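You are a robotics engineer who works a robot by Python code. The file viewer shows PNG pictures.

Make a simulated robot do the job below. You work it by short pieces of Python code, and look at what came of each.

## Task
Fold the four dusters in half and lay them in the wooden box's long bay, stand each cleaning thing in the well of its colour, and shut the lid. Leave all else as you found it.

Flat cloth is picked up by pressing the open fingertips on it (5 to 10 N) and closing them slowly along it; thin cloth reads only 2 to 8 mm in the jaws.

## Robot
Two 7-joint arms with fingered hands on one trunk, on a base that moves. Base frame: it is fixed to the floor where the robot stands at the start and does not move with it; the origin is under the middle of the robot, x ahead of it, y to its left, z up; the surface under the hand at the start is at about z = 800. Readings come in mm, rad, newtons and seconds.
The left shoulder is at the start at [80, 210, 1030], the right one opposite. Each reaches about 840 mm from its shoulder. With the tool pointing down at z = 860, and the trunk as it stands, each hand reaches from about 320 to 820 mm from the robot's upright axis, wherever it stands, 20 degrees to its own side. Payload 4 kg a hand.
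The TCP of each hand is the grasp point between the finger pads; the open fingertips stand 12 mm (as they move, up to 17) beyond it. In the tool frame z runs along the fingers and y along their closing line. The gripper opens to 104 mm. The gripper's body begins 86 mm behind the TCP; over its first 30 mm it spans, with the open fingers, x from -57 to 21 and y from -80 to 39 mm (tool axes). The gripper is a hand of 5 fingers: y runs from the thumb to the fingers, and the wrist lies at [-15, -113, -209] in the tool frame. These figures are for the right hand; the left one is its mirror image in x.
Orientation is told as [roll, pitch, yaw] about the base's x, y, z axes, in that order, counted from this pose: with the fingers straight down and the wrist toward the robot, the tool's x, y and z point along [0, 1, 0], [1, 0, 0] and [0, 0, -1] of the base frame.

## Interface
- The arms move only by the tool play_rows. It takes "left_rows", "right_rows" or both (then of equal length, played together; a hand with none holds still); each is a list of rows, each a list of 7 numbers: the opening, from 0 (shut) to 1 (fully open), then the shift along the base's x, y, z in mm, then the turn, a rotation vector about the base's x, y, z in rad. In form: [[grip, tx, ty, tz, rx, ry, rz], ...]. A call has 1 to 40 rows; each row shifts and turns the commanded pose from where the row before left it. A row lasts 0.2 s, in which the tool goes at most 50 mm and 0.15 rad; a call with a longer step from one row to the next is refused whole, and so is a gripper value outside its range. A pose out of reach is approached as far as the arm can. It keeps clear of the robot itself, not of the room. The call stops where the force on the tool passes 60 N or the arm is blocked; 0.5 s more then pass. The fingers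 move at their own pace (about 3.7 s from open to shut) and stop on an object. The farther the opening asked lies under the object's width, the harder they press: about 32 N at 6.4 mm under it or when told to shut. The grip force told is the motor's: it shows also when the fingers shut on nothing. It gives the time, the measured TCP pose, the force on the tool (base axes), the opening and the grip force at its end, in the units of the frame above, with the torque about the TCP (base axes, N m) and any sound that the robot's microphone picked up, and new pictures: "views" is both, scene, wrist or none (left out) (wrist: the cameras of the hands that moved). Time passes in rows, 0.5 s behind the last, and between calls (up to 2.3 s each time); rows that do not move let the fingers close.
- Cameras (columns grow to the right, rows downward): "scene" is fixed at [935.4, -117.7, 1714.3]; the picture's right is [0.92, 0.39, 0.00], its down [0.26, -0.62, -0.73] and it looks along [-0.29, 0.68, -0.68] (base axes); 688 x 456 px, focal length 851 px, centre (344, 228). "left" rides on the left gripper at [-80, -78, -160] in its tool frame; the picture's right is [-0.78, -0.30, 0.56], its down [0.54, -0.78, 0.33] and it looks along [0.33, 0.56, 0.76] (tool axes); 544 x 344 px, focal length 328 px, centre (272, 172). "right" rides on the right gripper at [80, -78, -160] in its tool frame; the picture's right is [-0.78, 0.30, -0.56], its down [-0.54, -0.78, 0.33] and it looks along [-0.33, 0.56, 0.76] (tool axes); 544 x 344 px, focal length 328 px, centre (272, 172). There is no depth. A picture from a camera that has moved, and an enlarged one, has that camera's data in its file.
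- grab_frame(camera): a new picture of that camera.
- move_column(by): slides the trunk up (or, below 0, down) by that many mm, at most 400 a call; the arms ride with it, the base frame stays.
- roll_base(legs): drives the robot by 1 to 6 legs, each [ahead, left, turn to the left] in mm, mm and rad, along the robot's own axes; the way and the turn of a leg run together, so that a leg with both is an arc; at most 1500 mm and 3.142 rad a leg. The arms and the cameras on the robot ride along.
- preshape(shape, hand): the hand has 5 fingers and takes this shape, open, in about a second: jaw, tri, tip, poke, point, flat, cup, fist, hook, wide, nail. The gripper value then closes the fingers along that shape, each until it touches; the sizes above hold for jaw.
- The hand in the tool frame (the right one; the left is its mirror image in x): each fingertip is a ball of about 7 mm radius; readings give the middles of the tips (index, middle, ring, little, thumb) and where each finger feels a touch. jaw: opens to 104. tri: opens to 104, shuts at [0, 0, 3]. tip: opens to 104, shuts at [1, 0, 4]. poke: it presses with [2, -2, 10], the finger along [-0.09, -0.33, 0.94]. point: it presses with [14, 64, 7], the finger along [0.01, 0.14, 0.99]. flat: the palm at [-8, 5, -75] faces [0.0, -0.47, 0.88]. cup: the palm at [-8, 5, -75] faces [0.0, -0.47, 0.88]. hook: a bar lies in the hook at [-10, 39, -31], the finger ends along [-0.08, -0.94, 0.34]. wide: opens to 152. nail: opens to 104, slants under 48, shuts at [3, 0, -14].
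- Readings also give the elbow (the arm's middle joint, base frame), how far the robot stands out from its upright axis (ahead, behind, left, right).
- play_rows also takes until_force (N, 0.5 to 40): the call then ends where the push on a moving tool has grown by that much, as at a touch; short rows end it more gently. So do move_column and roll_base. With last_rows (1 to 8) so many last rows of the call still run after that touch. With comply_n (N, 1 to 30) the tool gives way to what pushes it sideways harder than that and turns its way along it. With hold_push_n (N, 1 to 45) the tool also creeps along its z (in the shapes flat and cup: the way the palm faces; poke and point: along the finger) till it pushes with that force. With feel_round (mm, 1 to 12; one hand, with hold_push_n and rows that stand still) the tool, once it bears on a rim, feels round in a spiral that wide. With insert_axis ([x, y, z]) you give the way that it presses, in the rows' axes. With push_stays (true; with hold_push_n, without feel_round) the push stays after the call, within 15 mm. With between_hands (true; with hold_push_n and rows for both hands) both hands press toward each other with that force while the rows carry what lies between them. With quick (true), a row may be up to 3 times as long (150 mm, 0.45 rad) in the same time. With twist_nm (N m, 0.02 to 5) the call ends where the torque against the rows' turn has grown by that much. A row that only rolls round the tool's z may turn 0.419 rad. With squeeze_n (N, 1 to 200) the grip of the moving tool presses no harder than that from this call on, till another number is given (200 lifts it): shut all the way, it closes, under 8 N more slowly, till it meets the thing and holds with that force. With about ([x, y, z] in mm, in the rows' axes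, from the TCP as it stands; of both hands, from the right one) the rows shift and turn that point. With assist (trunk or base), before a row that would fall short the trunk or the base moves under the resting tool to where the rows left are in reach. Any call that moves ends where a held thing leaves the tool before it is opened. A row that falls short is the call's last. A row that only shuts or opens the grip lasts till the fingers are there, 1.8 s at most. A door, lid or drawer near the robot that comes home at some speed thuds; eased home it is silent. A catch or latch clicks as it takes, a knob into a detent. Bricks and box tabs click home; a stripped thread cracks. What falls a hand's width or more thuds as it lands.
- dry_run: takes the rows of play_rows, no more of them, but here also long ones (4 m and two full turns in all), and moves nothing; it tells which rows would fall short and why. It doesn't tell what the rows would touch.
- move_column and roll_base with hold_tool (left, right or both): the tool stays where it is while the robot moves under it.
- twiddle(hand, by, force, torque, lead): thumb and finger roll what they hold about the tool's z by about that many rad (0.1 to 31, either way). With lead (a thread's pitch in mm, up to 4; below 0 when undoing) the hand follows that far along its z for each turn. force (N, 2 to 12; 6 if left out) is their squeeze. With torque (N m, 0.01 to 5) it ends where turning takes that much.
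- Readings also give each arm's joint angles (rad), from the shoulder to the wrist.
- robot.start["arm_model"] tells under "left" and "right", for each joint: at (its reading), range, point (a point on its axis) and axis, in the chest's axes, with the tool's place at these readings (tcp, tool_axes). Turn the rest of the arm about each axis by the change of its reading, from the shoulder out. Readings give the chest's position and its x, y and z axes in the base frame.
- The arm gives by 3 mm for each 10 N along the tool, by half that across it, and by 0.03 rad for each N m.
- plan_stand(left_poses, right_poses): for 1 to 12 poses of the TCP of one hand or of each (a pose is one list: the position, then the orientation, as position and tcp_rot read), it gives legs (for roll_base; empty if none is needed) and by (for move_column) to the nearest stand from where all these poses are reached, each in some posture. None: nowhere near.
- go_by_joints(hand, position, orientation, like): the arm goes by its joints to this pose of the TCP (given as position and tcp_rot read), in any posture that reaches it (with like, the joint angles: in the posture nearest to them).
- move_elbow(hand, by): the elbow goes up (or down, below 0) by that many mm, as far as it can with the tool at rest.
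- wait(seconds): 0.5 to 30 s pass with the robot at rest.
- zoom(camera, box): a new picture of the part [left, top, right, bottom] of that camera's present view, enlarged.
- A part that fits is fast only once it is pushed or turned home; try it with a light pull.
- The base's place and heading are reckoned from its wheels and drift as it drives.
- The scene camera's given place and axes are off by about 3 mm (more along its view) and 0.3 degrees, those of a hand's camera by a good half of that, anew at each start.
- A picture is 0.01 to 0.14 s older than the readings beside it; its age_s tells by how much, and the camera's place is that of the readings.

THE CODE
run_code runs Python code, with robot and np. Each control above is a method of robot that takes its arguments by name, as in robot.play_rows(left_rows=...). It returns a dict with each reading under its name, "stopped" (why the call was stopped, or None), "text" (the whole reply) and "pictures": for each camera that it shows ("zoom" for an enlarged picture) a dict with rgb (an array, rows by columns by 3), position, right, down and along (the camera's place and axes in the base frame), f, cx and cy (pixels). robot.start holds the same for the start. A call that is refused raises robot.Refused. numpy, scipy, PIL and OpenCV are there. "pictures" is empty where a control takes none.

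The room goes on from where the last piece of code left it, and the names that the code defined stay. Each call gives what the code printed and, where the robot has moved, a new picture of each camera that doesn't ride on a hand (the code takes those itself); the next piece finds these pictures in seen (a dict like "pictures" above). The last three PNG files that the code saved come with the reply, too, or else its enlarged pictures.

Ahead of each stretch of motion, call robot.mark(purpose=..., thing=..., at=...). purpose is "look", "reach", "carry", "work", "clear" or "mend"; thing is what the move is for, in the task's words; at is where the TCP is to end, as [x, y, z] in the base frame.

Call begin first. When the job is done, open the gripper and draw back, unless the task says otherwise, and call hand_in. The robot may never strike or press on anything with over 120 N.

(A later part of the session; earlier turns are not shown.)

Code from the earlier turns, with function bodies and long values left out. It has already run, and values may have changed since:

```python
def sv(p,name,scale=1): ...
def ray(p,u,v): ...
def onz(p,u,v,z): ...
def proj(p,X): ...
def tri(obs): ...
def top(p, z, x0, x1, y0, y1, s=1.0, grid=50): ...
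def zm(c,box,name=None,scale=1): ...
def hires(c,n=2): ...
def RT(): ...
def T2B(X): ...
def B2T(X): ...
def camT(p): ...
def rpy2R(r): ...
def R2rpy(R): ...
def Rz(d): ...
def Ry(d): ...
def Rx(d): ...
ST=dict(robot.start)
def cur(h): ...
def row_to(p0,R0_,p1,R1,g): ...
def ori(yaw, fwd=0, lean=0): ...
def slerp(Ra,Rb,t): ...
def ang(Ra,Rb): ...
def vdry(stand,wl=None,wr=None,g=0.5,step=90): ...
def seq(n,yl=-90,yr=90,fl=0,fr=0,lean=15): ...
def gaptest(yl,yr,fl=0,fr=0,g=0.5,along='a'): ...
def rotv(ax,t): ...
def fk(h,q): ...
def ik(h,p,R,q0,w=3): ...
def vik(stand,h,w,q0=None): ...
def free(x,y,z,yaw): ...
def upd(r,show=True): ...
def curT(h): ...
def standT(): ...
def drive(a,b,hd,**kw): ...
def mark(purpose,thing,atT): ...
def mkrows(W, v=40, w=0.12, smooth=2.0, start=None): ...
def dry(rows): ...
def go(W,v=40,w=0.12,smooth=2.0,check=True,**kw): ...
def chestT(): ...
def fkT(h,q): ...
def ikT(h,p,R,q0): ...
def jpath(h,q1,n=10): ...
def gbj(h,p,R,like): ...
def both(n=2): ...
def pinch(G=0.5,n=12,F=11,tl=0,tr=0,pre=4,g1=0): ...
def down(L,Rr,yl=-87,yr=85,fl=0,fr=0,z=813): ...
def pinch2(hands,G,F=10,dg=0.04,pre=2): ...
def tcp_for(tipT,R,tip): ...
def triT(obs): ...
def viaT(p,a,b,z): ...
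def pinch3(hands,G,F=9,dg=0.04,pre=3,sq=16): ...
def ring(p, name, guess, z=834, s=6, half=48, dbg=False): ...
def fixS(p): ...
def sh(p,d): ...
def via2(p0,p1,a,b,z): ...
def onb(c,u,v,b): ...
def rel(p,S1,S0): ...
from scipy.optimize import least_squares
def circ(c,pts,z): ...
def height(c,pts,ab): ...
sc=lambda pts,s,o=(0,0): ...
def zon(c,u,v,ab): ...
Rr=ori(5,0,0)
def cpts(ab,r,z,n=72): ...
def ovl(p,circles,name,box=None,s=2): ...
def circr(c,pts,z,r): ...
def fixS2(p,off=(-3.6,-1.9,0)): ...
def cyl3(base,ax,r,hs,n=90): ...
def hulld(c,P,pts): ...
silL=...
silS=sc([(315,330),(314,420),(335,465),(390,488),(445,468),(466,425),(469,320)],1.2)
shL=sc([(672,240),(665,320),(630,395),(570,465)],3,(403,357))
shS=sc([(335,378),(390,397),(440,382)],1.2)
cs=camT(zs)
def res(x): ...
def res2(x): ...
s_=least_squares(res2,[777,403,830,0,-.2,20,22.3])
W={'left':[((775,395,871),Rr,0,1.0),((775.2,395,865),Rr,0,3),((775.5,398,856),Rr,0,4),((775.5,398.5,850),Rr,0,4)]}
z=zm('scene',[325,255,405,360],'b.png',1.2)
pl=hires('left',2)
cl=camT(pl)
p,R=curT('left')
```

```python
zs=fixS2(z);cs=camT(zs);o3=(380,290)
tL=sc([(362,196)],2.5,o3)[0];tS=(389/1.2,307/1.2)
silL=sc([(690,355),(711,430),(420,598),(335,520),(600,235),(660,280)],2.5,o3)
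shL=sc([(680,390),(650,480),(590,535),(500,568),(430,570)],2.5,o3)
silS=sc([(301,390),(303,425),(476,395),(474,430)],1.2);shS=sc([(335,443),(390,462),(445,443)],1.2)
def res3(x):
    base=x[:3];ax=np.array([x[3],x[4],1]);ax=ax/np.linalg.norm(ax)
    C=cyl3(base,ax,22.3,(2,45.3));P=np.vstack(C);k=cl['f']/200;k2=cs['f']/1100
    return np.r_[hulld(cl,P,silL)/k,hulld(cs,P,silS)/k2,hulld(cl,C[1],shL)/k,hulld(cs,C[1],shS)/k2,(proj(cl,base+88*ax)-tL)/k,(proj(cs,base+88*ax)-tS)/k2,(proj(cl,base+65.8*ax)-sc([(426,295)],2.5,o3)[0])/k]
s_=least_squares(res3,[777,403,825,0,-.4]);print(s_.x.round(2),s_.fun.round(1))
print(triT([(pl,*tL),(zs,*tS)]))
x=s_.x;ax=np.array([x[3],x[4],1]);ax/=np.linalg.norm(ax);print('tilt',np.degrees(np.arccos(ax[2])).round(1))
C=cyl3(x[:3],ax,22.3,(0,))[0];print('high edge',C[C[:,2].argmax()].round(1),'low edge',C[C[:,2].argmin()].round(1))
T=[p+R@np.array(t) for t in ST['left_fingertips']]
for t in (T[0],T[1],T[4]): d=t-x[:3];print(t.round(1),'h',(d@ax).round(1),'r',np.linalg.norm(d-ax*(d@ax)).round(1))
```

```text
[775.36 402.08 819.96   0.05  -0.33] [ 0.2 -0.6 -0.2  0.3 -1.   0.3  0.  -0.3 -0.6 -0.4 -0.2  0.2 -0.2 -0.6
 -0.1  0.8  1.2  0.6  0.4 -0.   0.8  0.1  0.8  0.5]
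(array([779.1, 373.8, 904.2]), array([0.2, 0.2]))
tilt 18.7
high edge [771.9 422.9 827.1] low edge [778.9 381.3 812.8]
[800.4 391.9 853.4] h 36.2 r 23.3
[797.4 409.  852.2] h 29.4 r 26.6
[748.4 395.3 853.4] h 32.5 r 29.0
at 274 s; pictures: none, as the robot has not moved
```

```python
mark('mend','red bottle',(775,405.5,850))
W={'left':[((775,401.5,858),Rr,0,1.8),((774.7,405.5,857),Rr,0,1.8),((774.7,405.8,850),Rr,0,3)]}
go(W,smooth=1,until_force=7)
print(ST['left_fingertips'])
z=zm('scene',[325,255,405,360],'b.png',1.2)
pl=hires('left',2);cl=camT(pl);p,R=curT('left')
print(ovl(pl,[((777,398.8),2,894),((777,398.8),22.4,851),((777,398.8),31.4,834)],'a.png',box=[380,290,780,620],s=2.5))
```

```text
t 275.7 stopped=None
 left T[774.6 405.6 849.4] rpyT[-0.1  0.3  5.1] F[-0.6 -1.3  0.8] open 34.3 grip 2.6 elbT[403. 540. 970.] q[ 0.7   1.07 -1.29  1.63  0.76 -1.28  0.5 ]
 right T[865.9 221.9 905.9] rpyT[ -4.  -15.4  85.9] F[ 0.5  1.1 -0.1] open 30.8 grip 0.1 elbT[ 701. -186.  984.] q[ 0.68  1.13 -1.17  1.42  1.48 -1.04 -0.62]
  > left_touch: [[-8.9, 20.4, 4.1], -, -, -, [-2.5, -20.8, 4.1]]
  > left joints allow a turn about the tool's z of: [2.269, -2.618]
[[-8.5, 24.2, 3.0], [8.7, 22.1, 3.8], [25.0, -5.7, -61.0], [36.6, -7.0, -66.6], [-0.6, -26.7, 3.1]]
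(380, 290, 2.5)
at 276 s; pictures: scene, b.png, a.png
```

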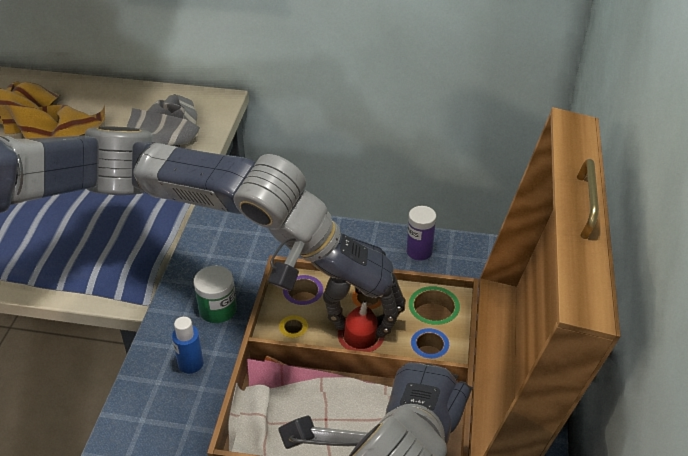

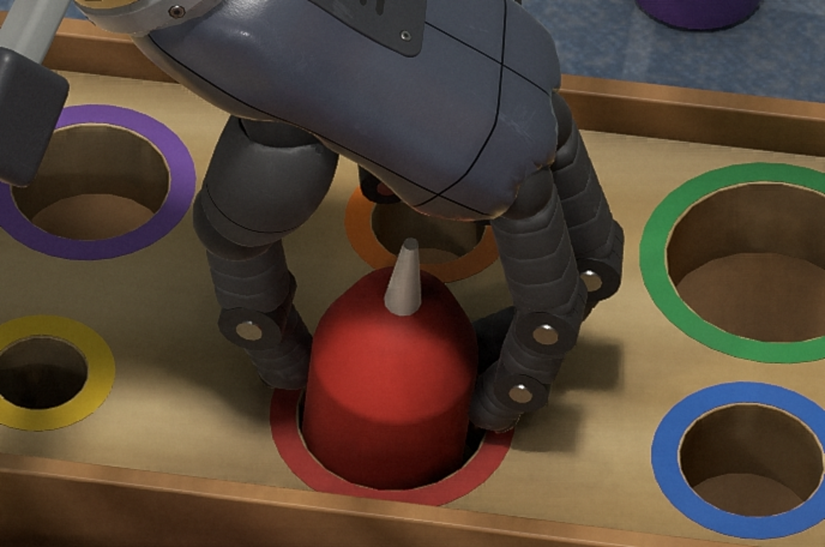

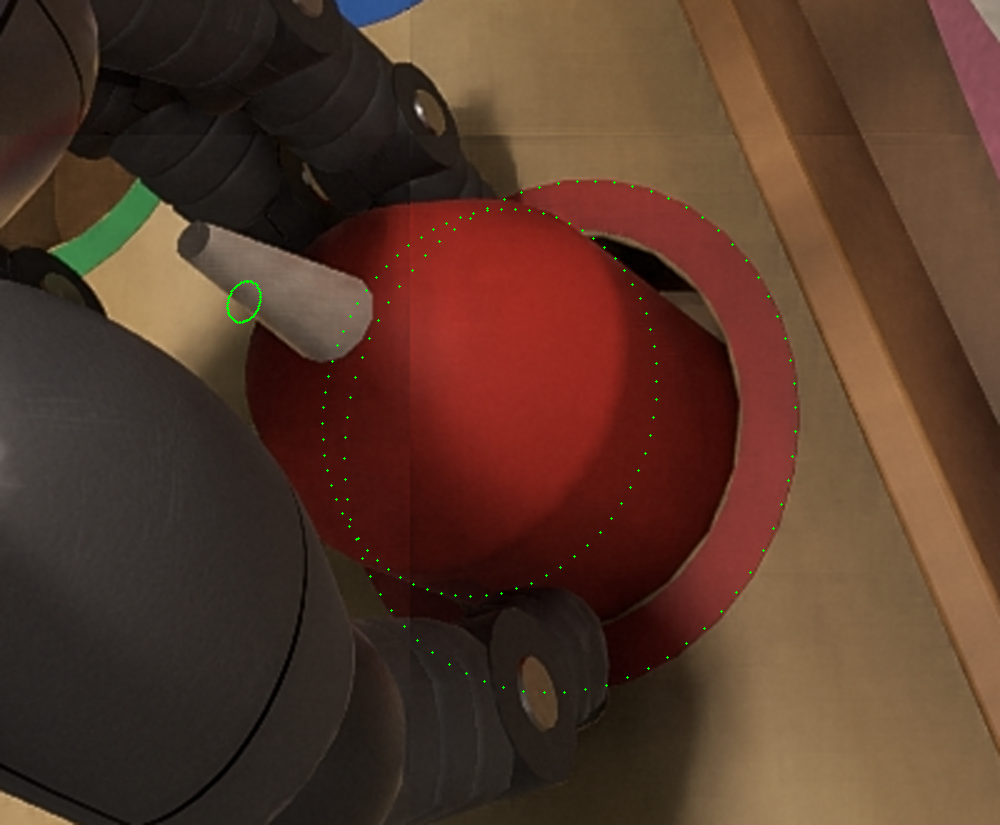

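```python
mark('clear','red bottle',(776,402,915))
W={'left':[((775,404.5,851),Rr,0.58,0.4),((776,401,870),Rr,0.6,8),((776,401,915),Rr,0.72,18)]}
go(W,smooth=1)
mark('reach','green jar',(563.5,437,856))
Rg=ori(-20,0,0)
W={'left':[((740,405,930),ori(0,0,0),0.74,25),((590,433,925),Rg,0.74,35),((563.5,437,900),Rg,0.74,18)]}
go(W,smooth=2.5)
pl=hires('left',2);cl=camT(pl);print(ST['left_fingertips'])
print(ovl(pl,[((563.5,437.5),26.9,802),((563.5,437.5),27,860)],'a.png',s=3))
z=zm('scene',[325,275,405,360],'b.png',1.2)
```

```text
t 279.7 stopped=None
 left T[775.9 401.2 914.7] rpyT[0.2 0.1 4.8] F[-1.1 -1.2  1.9] open 76.6 grip 0.1 elbT[ 424.  548. 1005.] q[ 0.65  1.2  -1.18  1.65  0.87 -1.4   0.52]
 right T[865.9 222.  905.9] rpyT[ -4.  -15.4  85.9] F[ 0.5  1.4 -0.1] open 30.8 grip 0.0 elbT[ 700. -186.  984.] q[ 0.68  1.13 -1.17  1.42  1.48 -1.04 -0.62]
  > left joints allow a turn about the tool's z of: [2.094, -2.618]
t 282.3 stopped=None
 left T[563.4 437.6 899.4] rpyT[ -0.1  -0.2 -19.7] F[-1.2 -0.3 -0.2] open 78.8 grip 0.0 elbT[218. 525. 933.] q[ 1.45  0.93 -1.22  2.15  1.3  -1.54 -0.22]
 right T[865.8 222.2 905.9] rpyT[ -4.  -15.4  85.9] F[0.5 1.3 0. ] open 30.8 grip 0.1 elbT[ 701. -186.  984.] q[ 0.67  1.13 -1.17  1.42  1.48 -1.04 -0.62]
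  > left joints allow a turn about the tool's z of: [3.316, -1.222]
[[-7.8, 44.2, 4.0], [8.4, 46.8, 3.1], [25.1, -6.8, -55.7], [35.8, -8.0, -62.1], [0.2, -46.4, 3.1]]
(514, 370, 3)
at 282 s; pictures: scene, a.png, b.png
```

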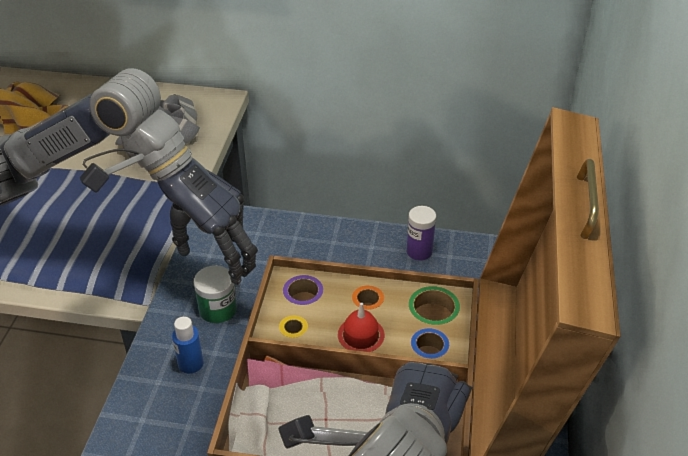

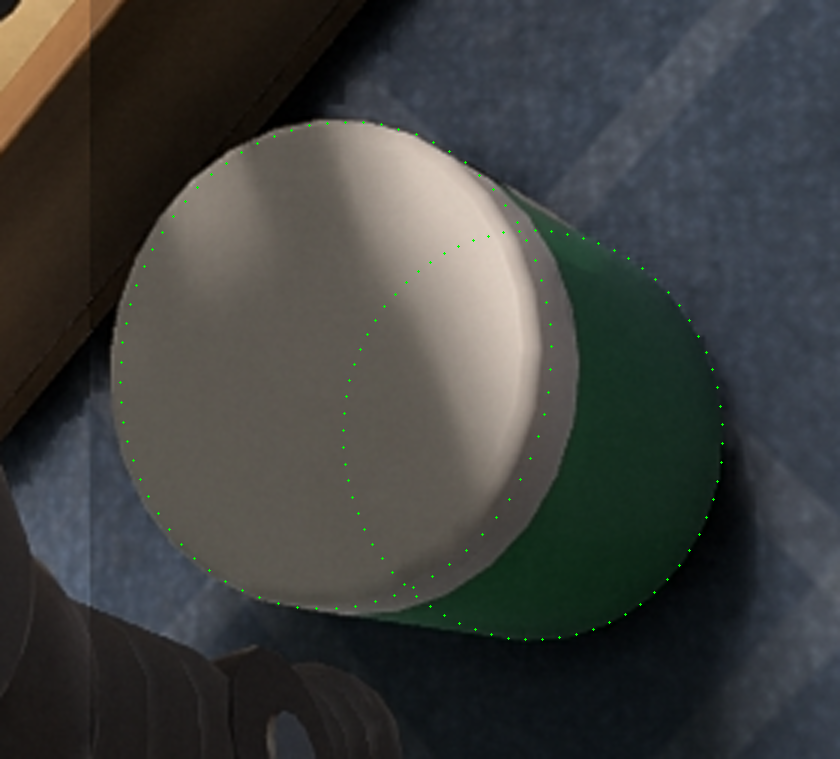

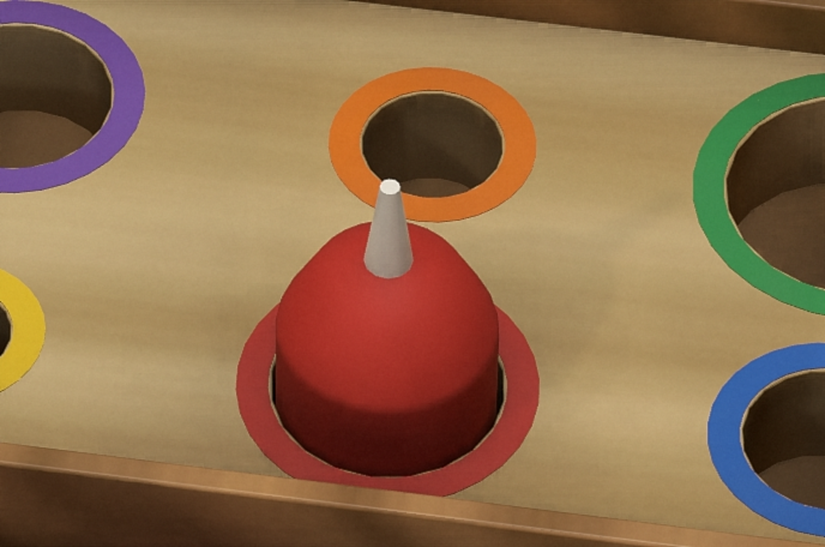

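```python
c=camT(fixS2(z));print('red tip if on well axis',zon(c,390/1.2,187/1.2,(777,398.8)),'at z=894',onz(c,390/1.2,187/1.2,894).round(1))
mark('reach','green jar',(563.5,437.5,857))
W={'left':[((563.5,437.5,875),Rg,0.68,13),((563.5,437.5,857),Rg,0.66,9)]}
rows=mkrows(W,smooth=1.5);rows['left_rows']+=[[0,0,0,0,0,0,0]]*2
upd(robot.play_rows(**rows,squeeze_n=12));print(ST['left_fingertips'])
pl=hires('left',2)
print(ovl(pl,[((563.5,437.5),26.9,802),((563.5,437.5),27,861)],'a.png',s=3))
```

```text
red tip if on well axis [776.4 398.7 894.3] at z=894 [776.4 398.9 894. ]
t 285.8 stopped=None
 left T[562.8 437.8 857.5] rpyT[  0.2   0.1 -20.2] F[ 0.9 -0.6  0.9] open 45.5 grip 11.9 elbT[203. 499. 912.] q[ 1.55  0.82 -1.37  2.14  1.19 -1.47 -0.34]
 right T[865.6 222.2 906. ] rpyT[ -4.  -15.4  85.9] F[0.6 1.3 0. ] open 30.8 grip 0.1 elbT[ 701. -186.  984.] q[ 0.67  1.13 -1.17  1.42  1.48 -1.04 -0.62]
  > left_mean force: [1.31, -0.4, 0.91]
  > left_touch: [[-8.6, 24.1, 5.0], [8.0, 23.9, 4.4], -, -, [-1.3, -28.0, 3.7]]
  > right_mean force: [0.31, 1.43, -0.02]
  > left joints allow a turn about the tool's z of: [3.316, -1.222]
[[-8.7, 28.7, 4.4], [8.2, 29.6, 4.3], [24.5, -6.6, -61.8], [35.6, -7.3, -67.7], [0.1, -32.7, 2.5]]
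(437, 331, 3)
at 286 s; pictures: scene, a.png
```

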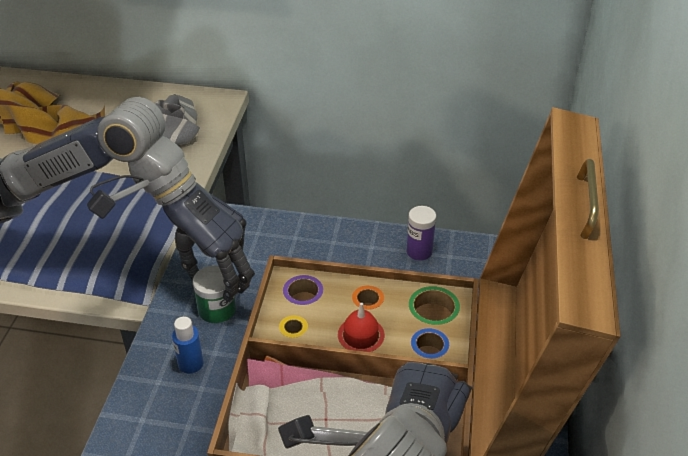

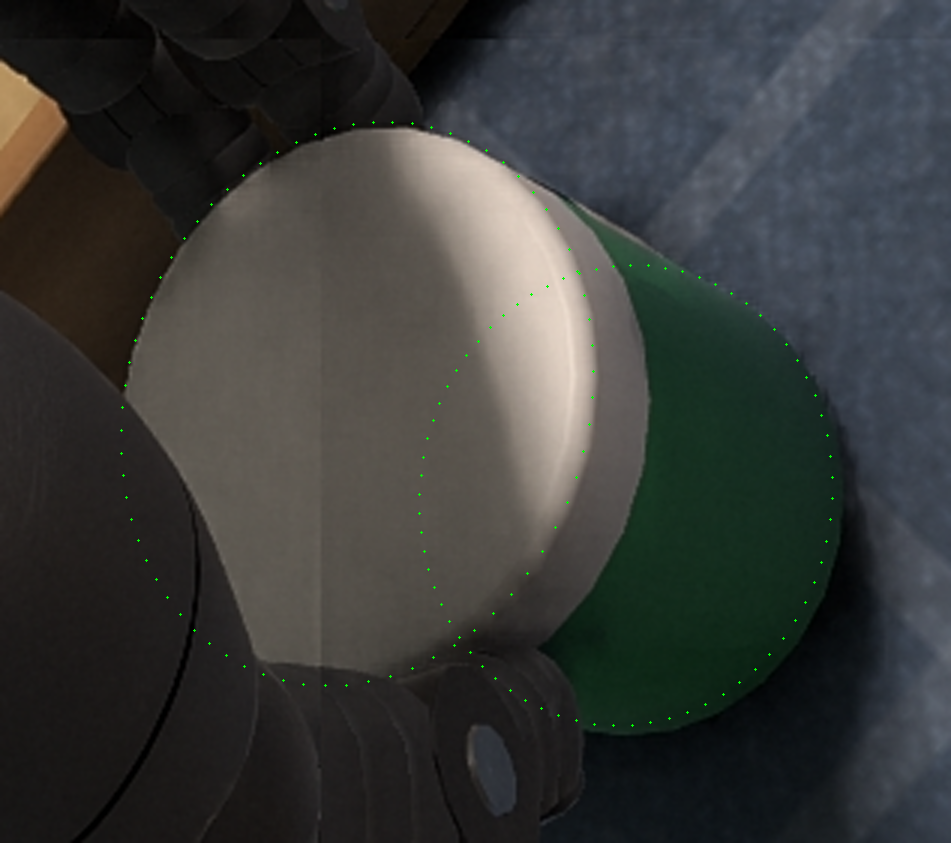

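```python
mark('carry','green jar',(868,468.5,863))
Rg2=ori(-60,0,0)
W={'left':[((563,438,885),Rg,0,14),((585,445,935),ori(-24,0,0),0,25),((845,468,935),ori(-58,0,0),0,32),((867.5,468.5,922),Rg2,0,16),((867.5,468.5,899),Rg2,0,9)]}
go(W,smooth=2.5)
pl=hires('left',2);cl=camT(pl);p,R=curT('left');print(ST['left_fingertips'])
print(ovl(pl,[(p,27,p[2]-55.5),(p,27,p[2]+3.5),((868.3,468.6),35.2,834)],'a.png',s=3))
z=zm('scene',[395,255,475,335],'b.png',1.5)
```

```text
t 290.8 stopped=None
 left T[867.1 467.8 899.3] rpyT[ -0.1  -0.3 -59.8] F[-0.9  0.9 -0.2] open 45.3 grip 11.9 elbT[ 534.  481. 1082.] q[ 0.22  1.48 -0.99  0.27  1.63 -1.52 -1.41]
 right T[865.9 222.  905.9] rpyT[ -4.  -15.4  85.9] F[0.4 1.9 1.3] open 30.8 grip 0.1 elbT[ 700. -186.  984.] q[ 0.68  1.13 -1.17  1.43  1.48 -1.04 -0.62]
  > left_touch: [[-8.0, 23.6, 4.8], [7.5, 24.3, 4.7], -, -, [-1.1, -28.4, 4.0]]
  > left joints allow a turn about the tool's z of: [0.0, -2.967]
[[-8.7, 28.7, 4.4], [8.2, 29.6, 4.3], [24.9, -4.4, -66.3], [37.3, -6.1, -70.8], [0.1, -32.7, 2.5]]
(438, 334, 3)
at 291 s; pictures: scene, a.png, b.png
```

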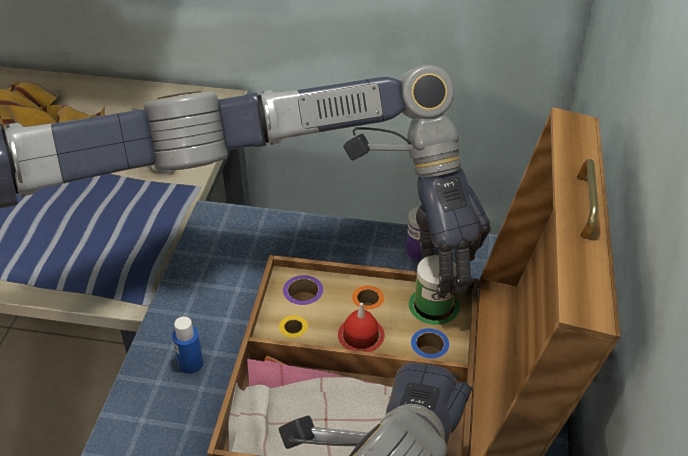

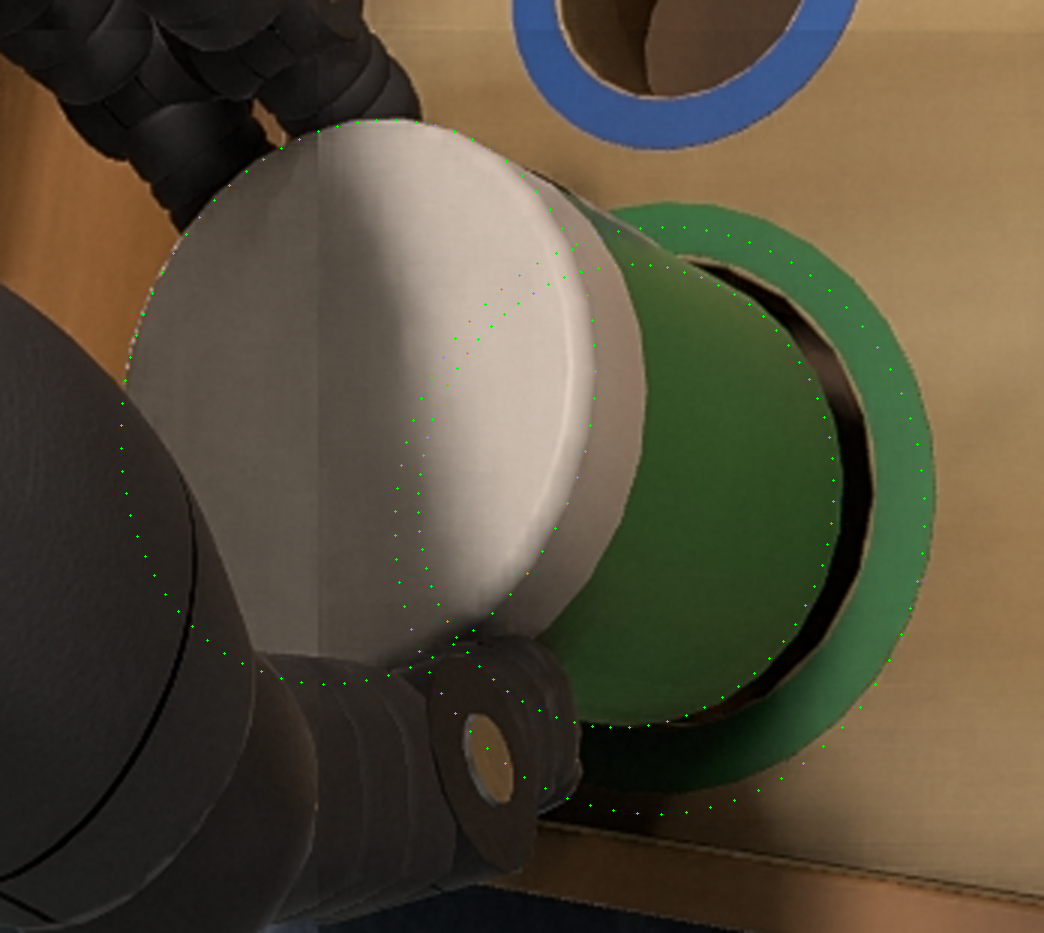

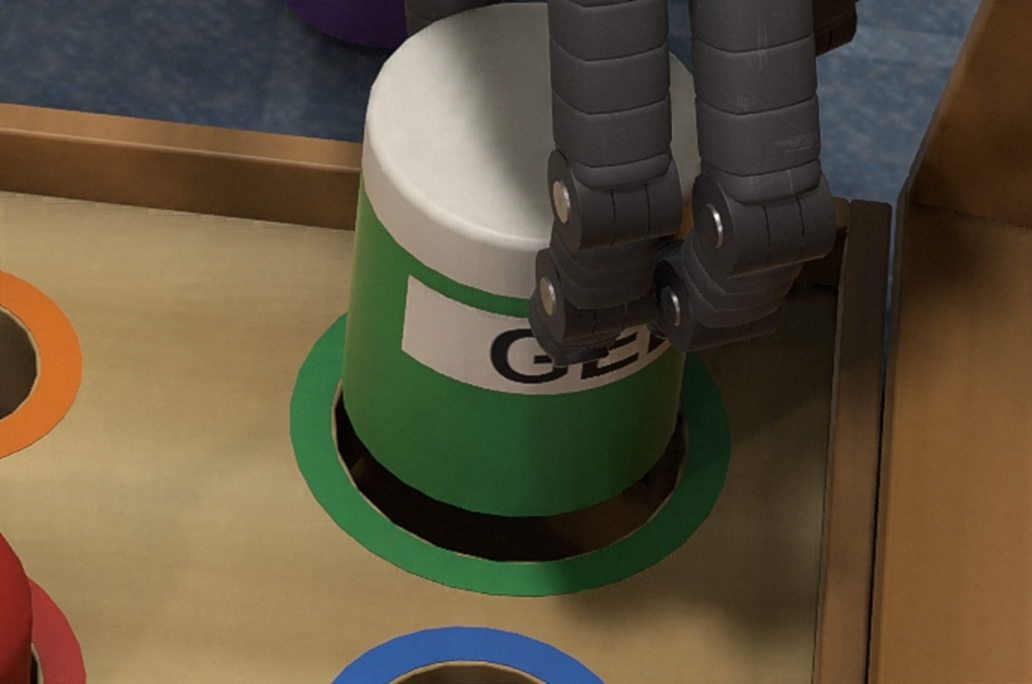

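```python
def align(views,r,z0):
    # views: (cam, ring points, base points); returns base-minus-ring offset and base height
    rg=[circ(c,rp,834) for c,rp,bp in views]
    def f(x):
        out=[]
        for (c,rp,bp),g in zip(views,rg):
            X=np.array([onz(c,u,v,x[2]) for u,v in bp])[:,:2]
            out+=list(np.linalg.norm(X-g[:2]-x[:2],axis=1)-r)
        return np.r_[out,(x[2]-z0)*0.3]
    s_=least_squares(f,[0,0,z0])
    print('rings',[g.round(1) for g in rg],'bases',[circ(c,bp,z0).round(1) for c,rp,bp in views],'fixed r',[circr(c,bp,z0,r)[0].round(1) for c,rp,bp in views])
    print('offset,z',s_.x.round(2),'res',np.abs(s_.fun).max().round(2));return s_.x
o3=(438,334);cs=camT(fixS(z))
x=align([(cl,sc([(612,211),(680,202),(790,232),(880,315),(925,410),(935,500),(915,610),(860,700),(780,765),(690,792)],3,o3),sc([(720,282),(790,335),(830,405),(842,490),(825,585),(780,660),(710,712),(630,726)],3,o3)),
 (cs,sc([(345,315),(300,370),(290,425),(320,505),(400,570),(520,597),(630,573),(705,510),(730,440),(715,385)],1.5),sc([(343,400),(360,440),(420,492),(520,517),(600,500),(655,465),(680,415)],1.5))],27,p[2]-55.5)
```

```text
rings [array([867.7, 465.9,  35.7]), array([870.9, 469.5,  35.2])] bases [array([865.8, 467.8,  26.9]), array([870.5, 469.5,  27.2])] fixed r [array([865.9, 467.8]), array([870.5, 469.3])]
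offset,z [ -0.71   1.65 841.58] res 0.66
at 291 s; pictures: none, as the robot has not moved
```

```python
mark('carry','green jar',(867.9,466.3,864))
W={'left':[((867.9,466.3,897),Rg2,0,2),((867.9,466.3,864.5),Rg2,0,5)]}
go(W,smooth=1,until_force=6)
print(ST['left_fingertips'])
z=zm('scene',[395,255,475,335],'b.png',1.2)
```

```text
t 292.9 stopped=None
 left T[868.1 466.4 865.3] rpyT[  0.    0.1 -60.1] F[0.4 0.5 1.5] open 45.3 grip 12.0 elbT[ 536.  475. 1068.] q[ 0.19  1.44 -0.98  0.22  1.61 -1.48 -1.46]
 right T[865.8 221.8 906. ] rpyT[ -4.  -15.4  85.9] F[0.6 1.8 1.3] open 30.8 grip 0.1 elbT[ 700. -186.  984.] q[ 0.68  1.13 -1.17  1.43  1.48 -1.04 -0.62]
  > left_touch: [[-7.9, 24.2, 4.7], [7.6, 23.8, 5.0], -, -, [-1.1, -27.8, 4.2]]
  > left joints allow a turn about the tool's z of: [0.0, -2.967]
[[-8.7, 28.7, 4.4], [9.8, 28.2, 4.0], [24.9, -4.4, -66.3], [37.3, -6.1, -70.8], [0.1, -32.7, 2.5]]
at 293 s; pictures: scene, b.png
```

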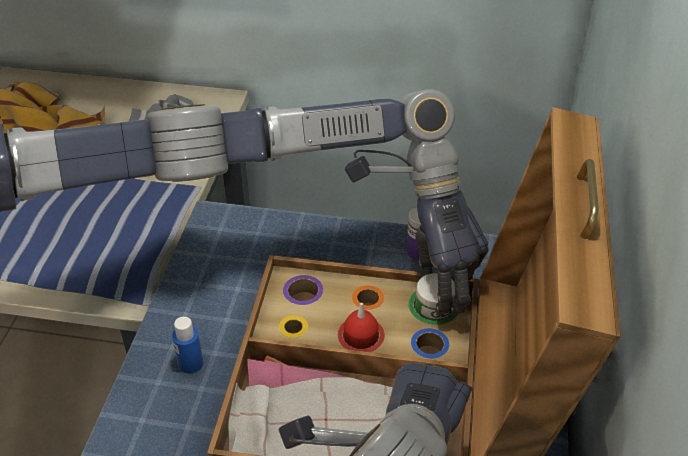

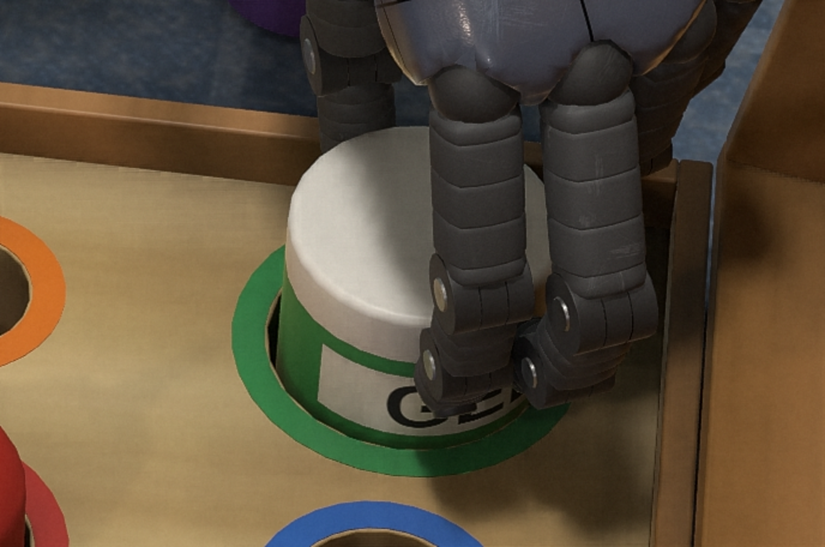

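```python
mark('clear','green jar',(866,466,905))
W={'left':[((868.1,466.4,865.5),Rg2,0.6,0.05),((868,466.4,880),Rg2,0.62,8),((862,465,910),ori(-57,0,0),0.62,18)]}
go(W,smooth=1)
mark('reach','blue bottle',(555.5,336,860))
Rb=ori(-5,0,0)
W={'left':[((820,450,932),ori(-48,0,0),0.6,25),((580,345,935),ori(-8,0,0),0.56,38),((555.5,336,912),Rb,0.56,16)]}
go(W,smooth=2.5)
pl=hires('left',2);cl=camT(pl);print(ST['left_fingertips'])
print(ovl(pl,[((555.5,336),16.8,802),((555.5,336),16.8,862.6),((555.5,336),10.8,885)],'a.png',s=4))
z=zm('scene',[395,265,475,345],'b.png',1.2)
```

```text
t 296.6 stopped=None
 left T[862.2 465.1 907.5] rpyT[  0.    0.3 -57.3] F[0.8 0.4 1.2] open 64.2 grip 0.1 elbT[ 521.  497. 1077.] q[ 0.28  1.46 -1.03  0.42  1.65 -1.49 -1.29]
 right T[866.  221.9 905.9] rpyT[ -4.  -15.4  85.9] F[1.  1.3 0.7] open 30.8 grip 0.0 elbT[ 700. -186.  984.] q[ 0.68  1.13 -1.17  1.43  1.48 -1.04 -0.62]
  > left joints allow a turn about the tool's z of: [0.175, -2.967]
t 299.8 stopped=None
 left T[555.4 335.3 912.9] rpyT[-0.2 -0.4 -4.7] F[-0.  -0.5  0.3] open 58.1 grip 0.1 elbT[279. 561. 968.] q[ 1.18  1.06 -1.35  2.49  0.98 -1.58  0.62]
 right T[865.9 222.1 905.9] rpyT[ -4.  -15.4  85.9] F[ 0.1  0.6 -0.3] open 30.8 grip 0.1 elbT[ 701. -186.  984.] q[ 0.67  1.13 -1.17  1.42  1.48 -1.04 -0.62]
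  > left joints allow a turn about the tool's z of: [4.014, -0.175]
[[-8.6, 35.8, 4.3], [9.4, 36.4, 5.1], [24.8, -6.5, -55.0], [36.2, -8.1, -62.0], [0.5, -37.4, 2.3]]
(534, 408, 4)
at 300 s; pictures: scene, a.png, b.png
```

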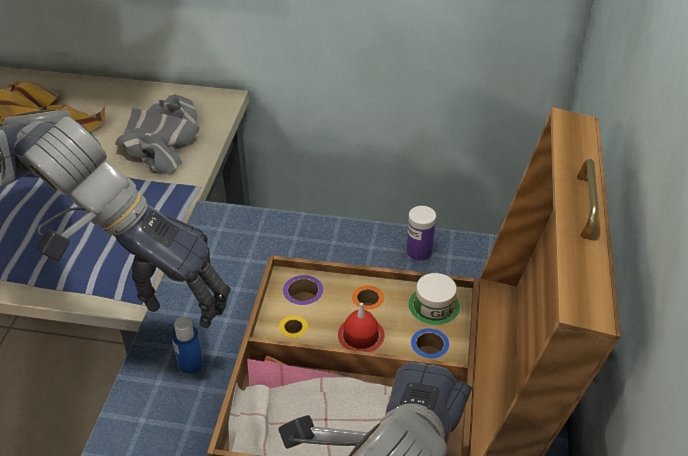

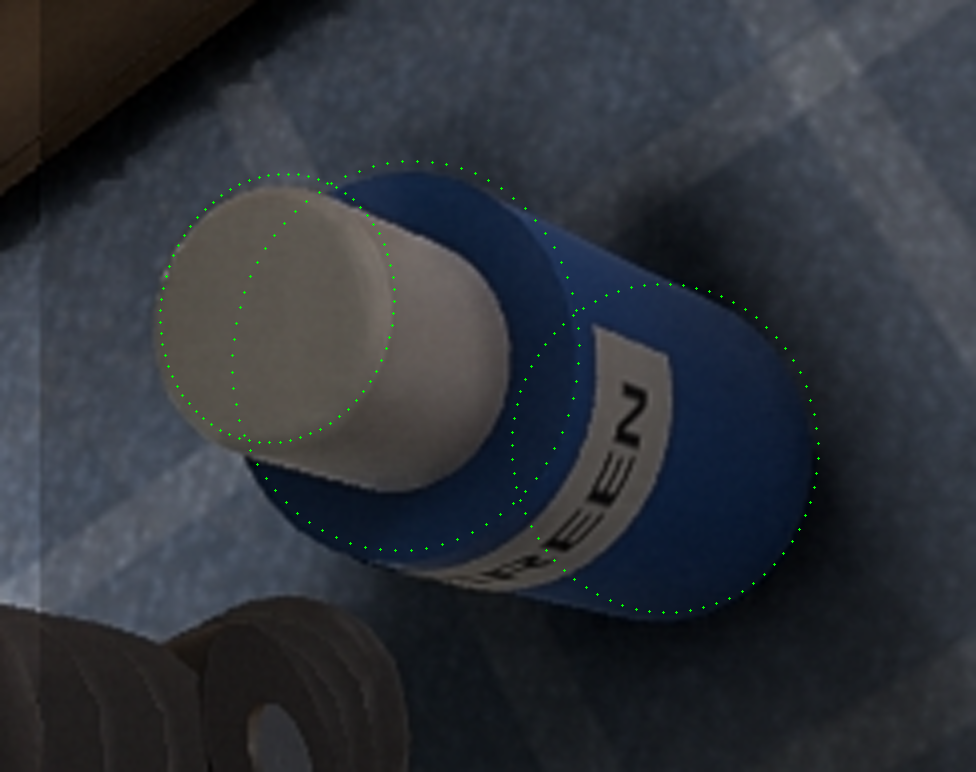

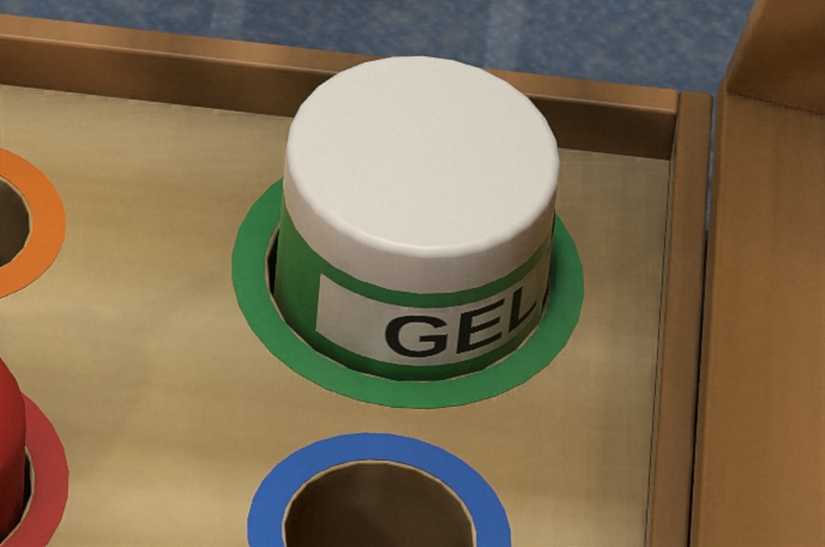

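```python
mark('reach','blue bottle',(555,336.4,859))
W={'left':[((555,336.4,885),Rb,0.5,14),((555,336.4,859),Rb,0.46,10)]}
rows=mkrows(W,smooth=1.5);print(dry(rows));rows['left_rows']+=[[0,0,0,0,0,0,0]]*2
upd(robot.play_rows(**rows,squeeze_n=9));print(ST['left_fingertips'])
pl=hires('left',2)
print(ovl(pl,[((555,336.4),16.8,802),((555,336.4),16.8,862.6),((555,336.4),10.8,885)],'a.png',s=3))
```

```text
every row is in reach
t 304.1 stopped=None
 left T[555.5 337.2 859. ] rpyT[ 0.2  0.1 -5.2] F[-0.2 -0.5  2.3] open 24.6 grip 9.2 elbT[234. 539. 945.] q[ 1.37  0.94 -1.71  2.45  0.72 -1.4   0.51]
 right T[865.7 222.1 905.9] rpyT[ -4.  -15.4  85.9] F[-0.4  0.6 -2.6] open 30.8 grip 0.0 elbT[ 701. -186.  984.] q[ 0.67  1.13 -1.17  1.42  1.48 -1.04 -0.62]
  > left_mean force: [-0.11, -0.55, 2.04]
  > left_touch: [[-8.7, 14.2, 4.0], [6.4, 14.6, 4.2], -, -, [-1.0, -17.9, 3.1]]
  > right_mean force: [-0.46, 0.63, -2.63]
  > left joints allow a turn about the tool's z of: [4.014, -0.698]
[[-9.6, 17.6, 4.2], [8.3, 19.6, 4.6], [25.3, -5.9, -63.6], [37.0, -6.0, -71.1], [0.4, -21.8, 2.4]]
(435, 367, 3)
at 304 s; pictures: scene, a.png
```

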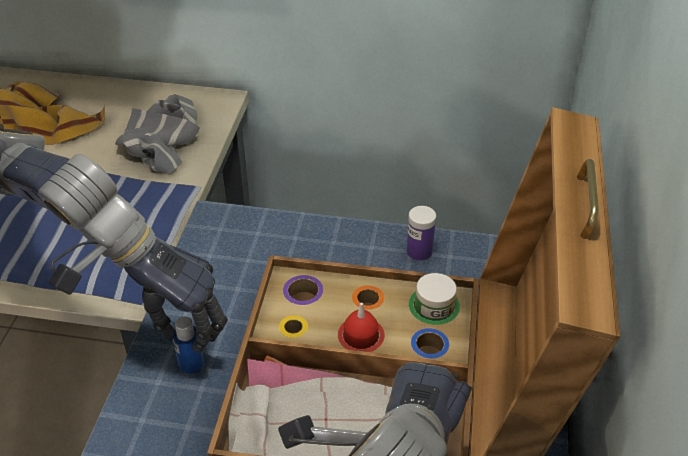

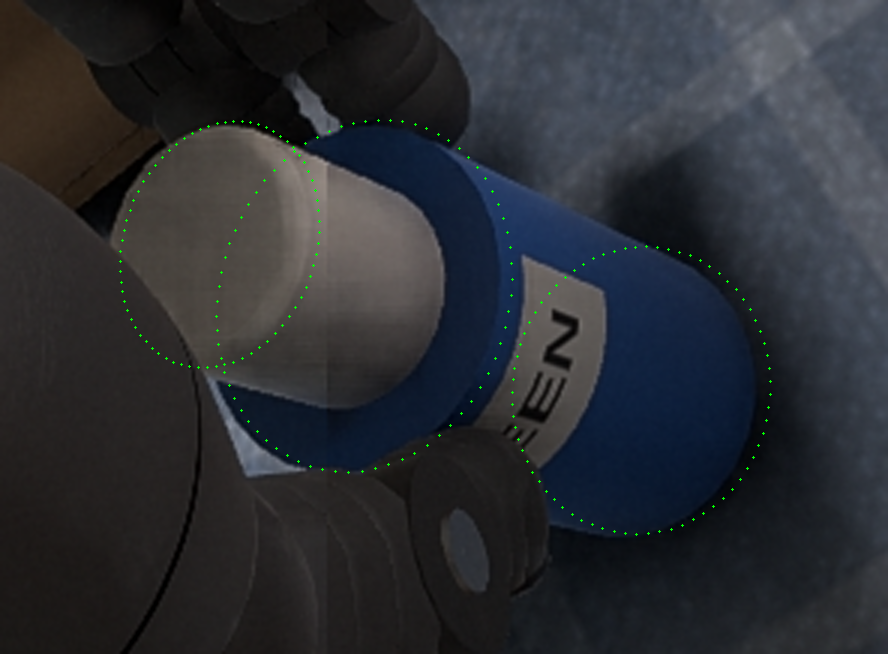

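```python
mark('carry','blue bottle',(869,398.5,865))
Rb2=ori(-8,0,0)
W={'left':[((555.5,337.5,888),Rb,0,14),((580,340,938),Rb,0,25),((790,360,942),Rb2,0,34),((858,392,938),Rb2,0,26),((868.8,398,922),Rb2,0,15),((868.8,398,902),Rb2,0,9)]}
go(W,smooth=2.5)
pl=hires('left',2);cl=camT(pl);p,R=curT('left');print(ST['left_fingertips'])
print(ovl(pl,[(p,16.8,p[2]-57),(p,16.8,p[2]+3.6),((869,398.5),25.1,836)],'a.png',s=4))
z=zm('scene',[392,295,472,375],'b.png',1.5)
```

```text
t 308.4 stopped=None
 left T[868.8 397.6 901.6] rpyT[ 0.2  0.1 -7.8] F[ 0.2 -0.2  1.1] open 24.6 grip 9.4 elbT[ 482.  521. 1029.] q[ 0.43  1.3  -1.16  1.18  1.06 -1.18  0.14]
 right T[866.1 221.8 905.9] rpyT[ -4.  -15.4  85.9] F[0.4 4.3 0.8] open 30.8 grip 0.0 elbT[ 701. -186.  984.] q[ 0.68  1.13 -1.17  1.42  1.48 -1.04 -0.62]
  > left_touch: [[-8.2, 13.4, 3.8], [6.9, 14.1, 4.8], -, -, [-1.5, -17.9, 3.6]]
  > left joints allow a turn about the tool's z of: [1.222, -2.094]
[[-9.6, 17.6, 4.2], [9.0, 18.9, 4.2], [25.3, -4.0, -64.9], [36.7, -6.1, -70.6], [-1.4, -22.9, 2.9]]
(464, 367, 4)
at 308 s; pictures: scene, a.png, b.png
```

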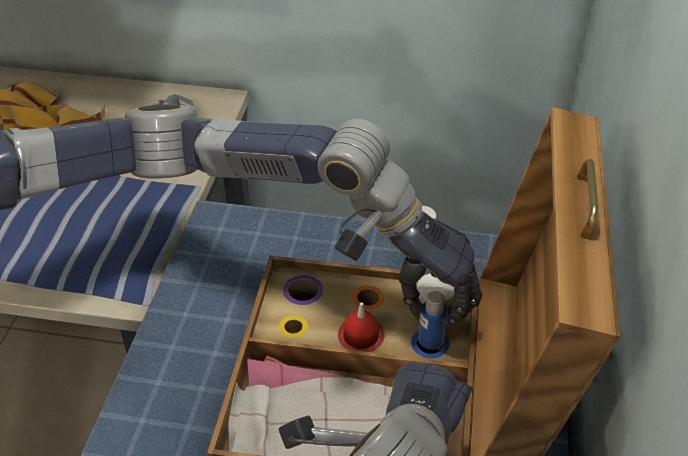

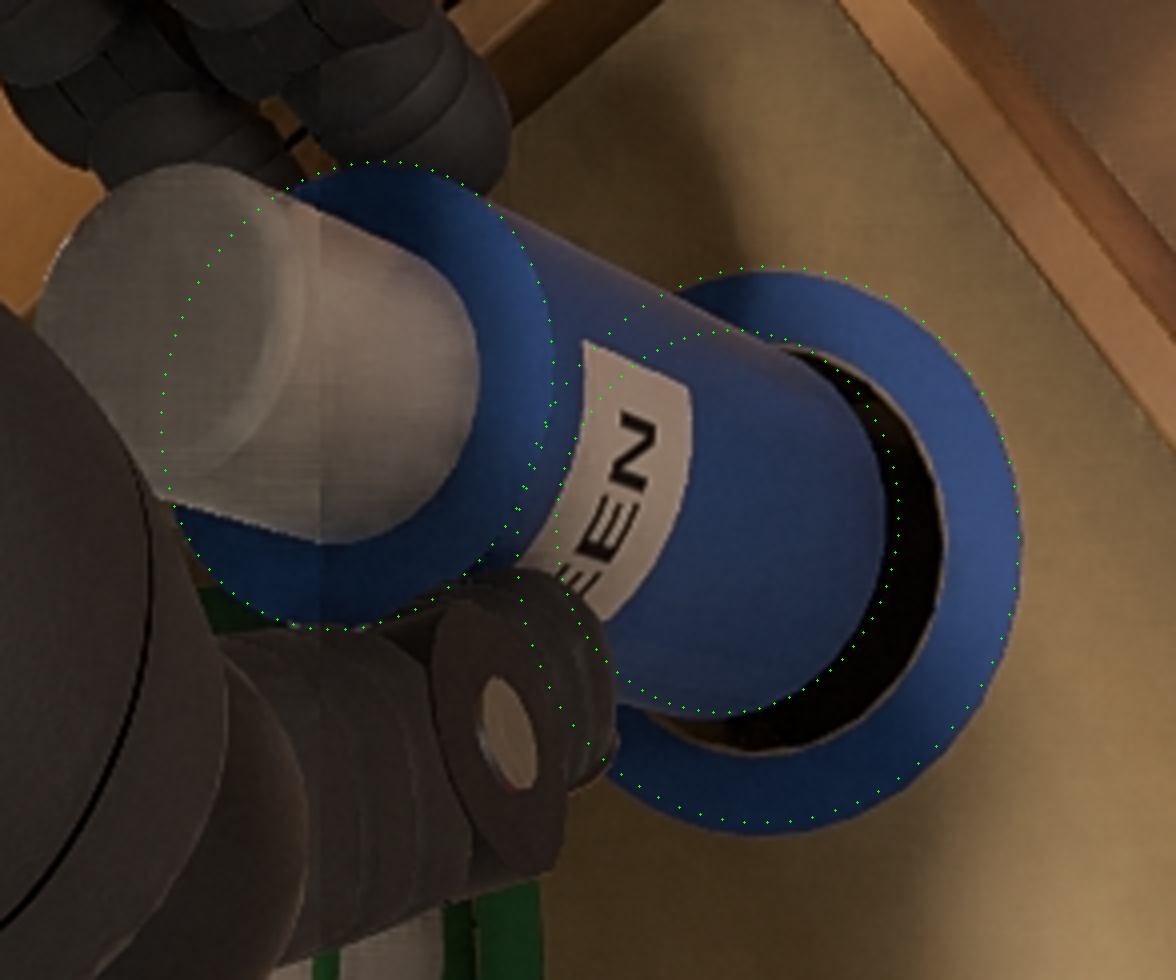

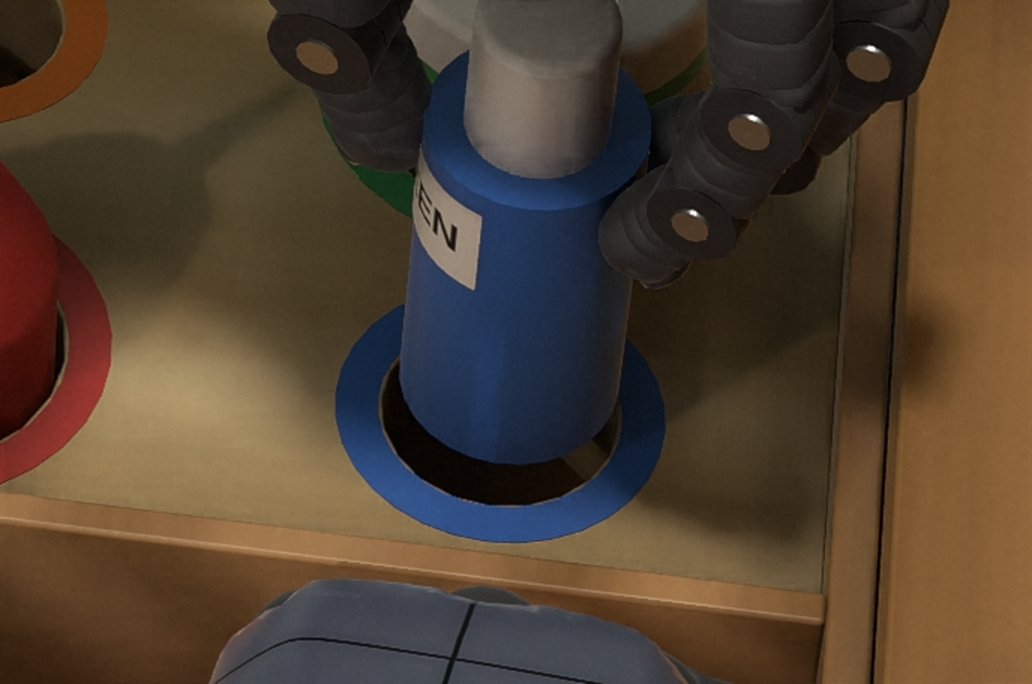

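```python
def align(views,r,z0,zd=836,wz=0.3):
    rg=[circ(c,rp,zd) for c,rp,bp in views]
    def f(x):
        out=[]
        for (c,rp,bp),g in zip(views,rg):
            X=np.array([onz(c,u,v,x[2]) for u,v in bp])[:,:2]
            out+=list(np.linalg.norm(X-g[:2]-x[:2],axis=1)-r)
        return np.r_[out,(x[2]-z0)*wz]
    s_=least_squares(f,[0,0,z0])
    print('rings',[g.round(1) for g in rg],'bases',[circ(c,bp,z0).round(1) for c,rp,bp in views],'offsets',[(circr(c,bp,z0,r)[0]-g[:2]).round(1) for (c,rp,bp),g in zip(views,rg)])
    print('offset,z',s_.x.round(2),'res',np.abs(s_.fun).max().round(2));return s_.x
o3=(464,367);cs=camT(fixS(z))
x=align([(cl,sc([(680,293),(775,270),(880,298),(970,378),(1015,475),(1022,550),(995,670),(930,765),(850,818),(760,835),(670,815),(610,775)],4,o3),sc([(800,360),(850,405),(880,470),(885,540),(865,620),(820,675),(760,708),(690,717)],4,o3)),
 (cs,sc([(403,305),(355,345),(335,405),(360,475),(420,523),(510,543),(600,520),(650,470),(665,420),(648,365)],1.5),sc([(400,385),(412,420),(455,453),(515,464),(570,452),(605,425),(620,392)],1.5))],16.8,p[2]-57)
```

```text
rings [array([868.4, 398.9,  25.3]), array([872.4, 400.2,  25.3])] bases [array([868.8, 398.8,  16.7]), array([873.1, 400.1,  17. ])] offsets [array([0.6, 0. ]), array([ 0.7, -0.3])]
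offset,z [  0.74   0.09 844.12] res 0.43
at 308 s; pictures: none, as the robot has not moved
```

```python
mark('carry','blue bottle',(868.1,397.7,866))
W={'left':[((868.1,397.6,899),Rb2,0,2.5),((868.1,397.8,866),Rb2,0,5)]}
go(W,smooth=1,until_force=6)
print(ST['left_fingertips'])
z=zm('scene',[392,295,472,375],'b.png',1.2)
```

```text
t 310.7 stopped=None
 left T[867.9 397.2 867.1] rpyT[-0.3 -0.1 -8.3] F[-0.7  0.9  3.7] open 22.2 grip 9.3 elbT[ 475.  517. 1009.] q[ 0.44  1.22 -1.18  1.17  1.03 -1.12  0.11]
 right T[865.7 221.6 906.1] rpyT[ -4.  -15.4  85.9] F[0.9 4.2 0.6] open 30.8 grip 0.1 elbT[ 701. -186.  984.] q[ 0.68  1.13 -1.17  1.42  1.48 -1.04 -0.62]
  > left_touch: [[-6.9, 13.8, 4.2], [8.3, 14.1, 3.4], -, -, [-0.4, -18.1, 4.1]]
  > left joints allow a turn about the tool's z of: [1.047, -2.094]
[[-9.6, 17.6, 4.2], [9.0, 18.9, 4.2], [25.4, -4.7, -66.0], [36.7, -6.1, -70.6], [-1.2, -22.7, 4.4]]
at 311 s; pictures: scene, b.png
```

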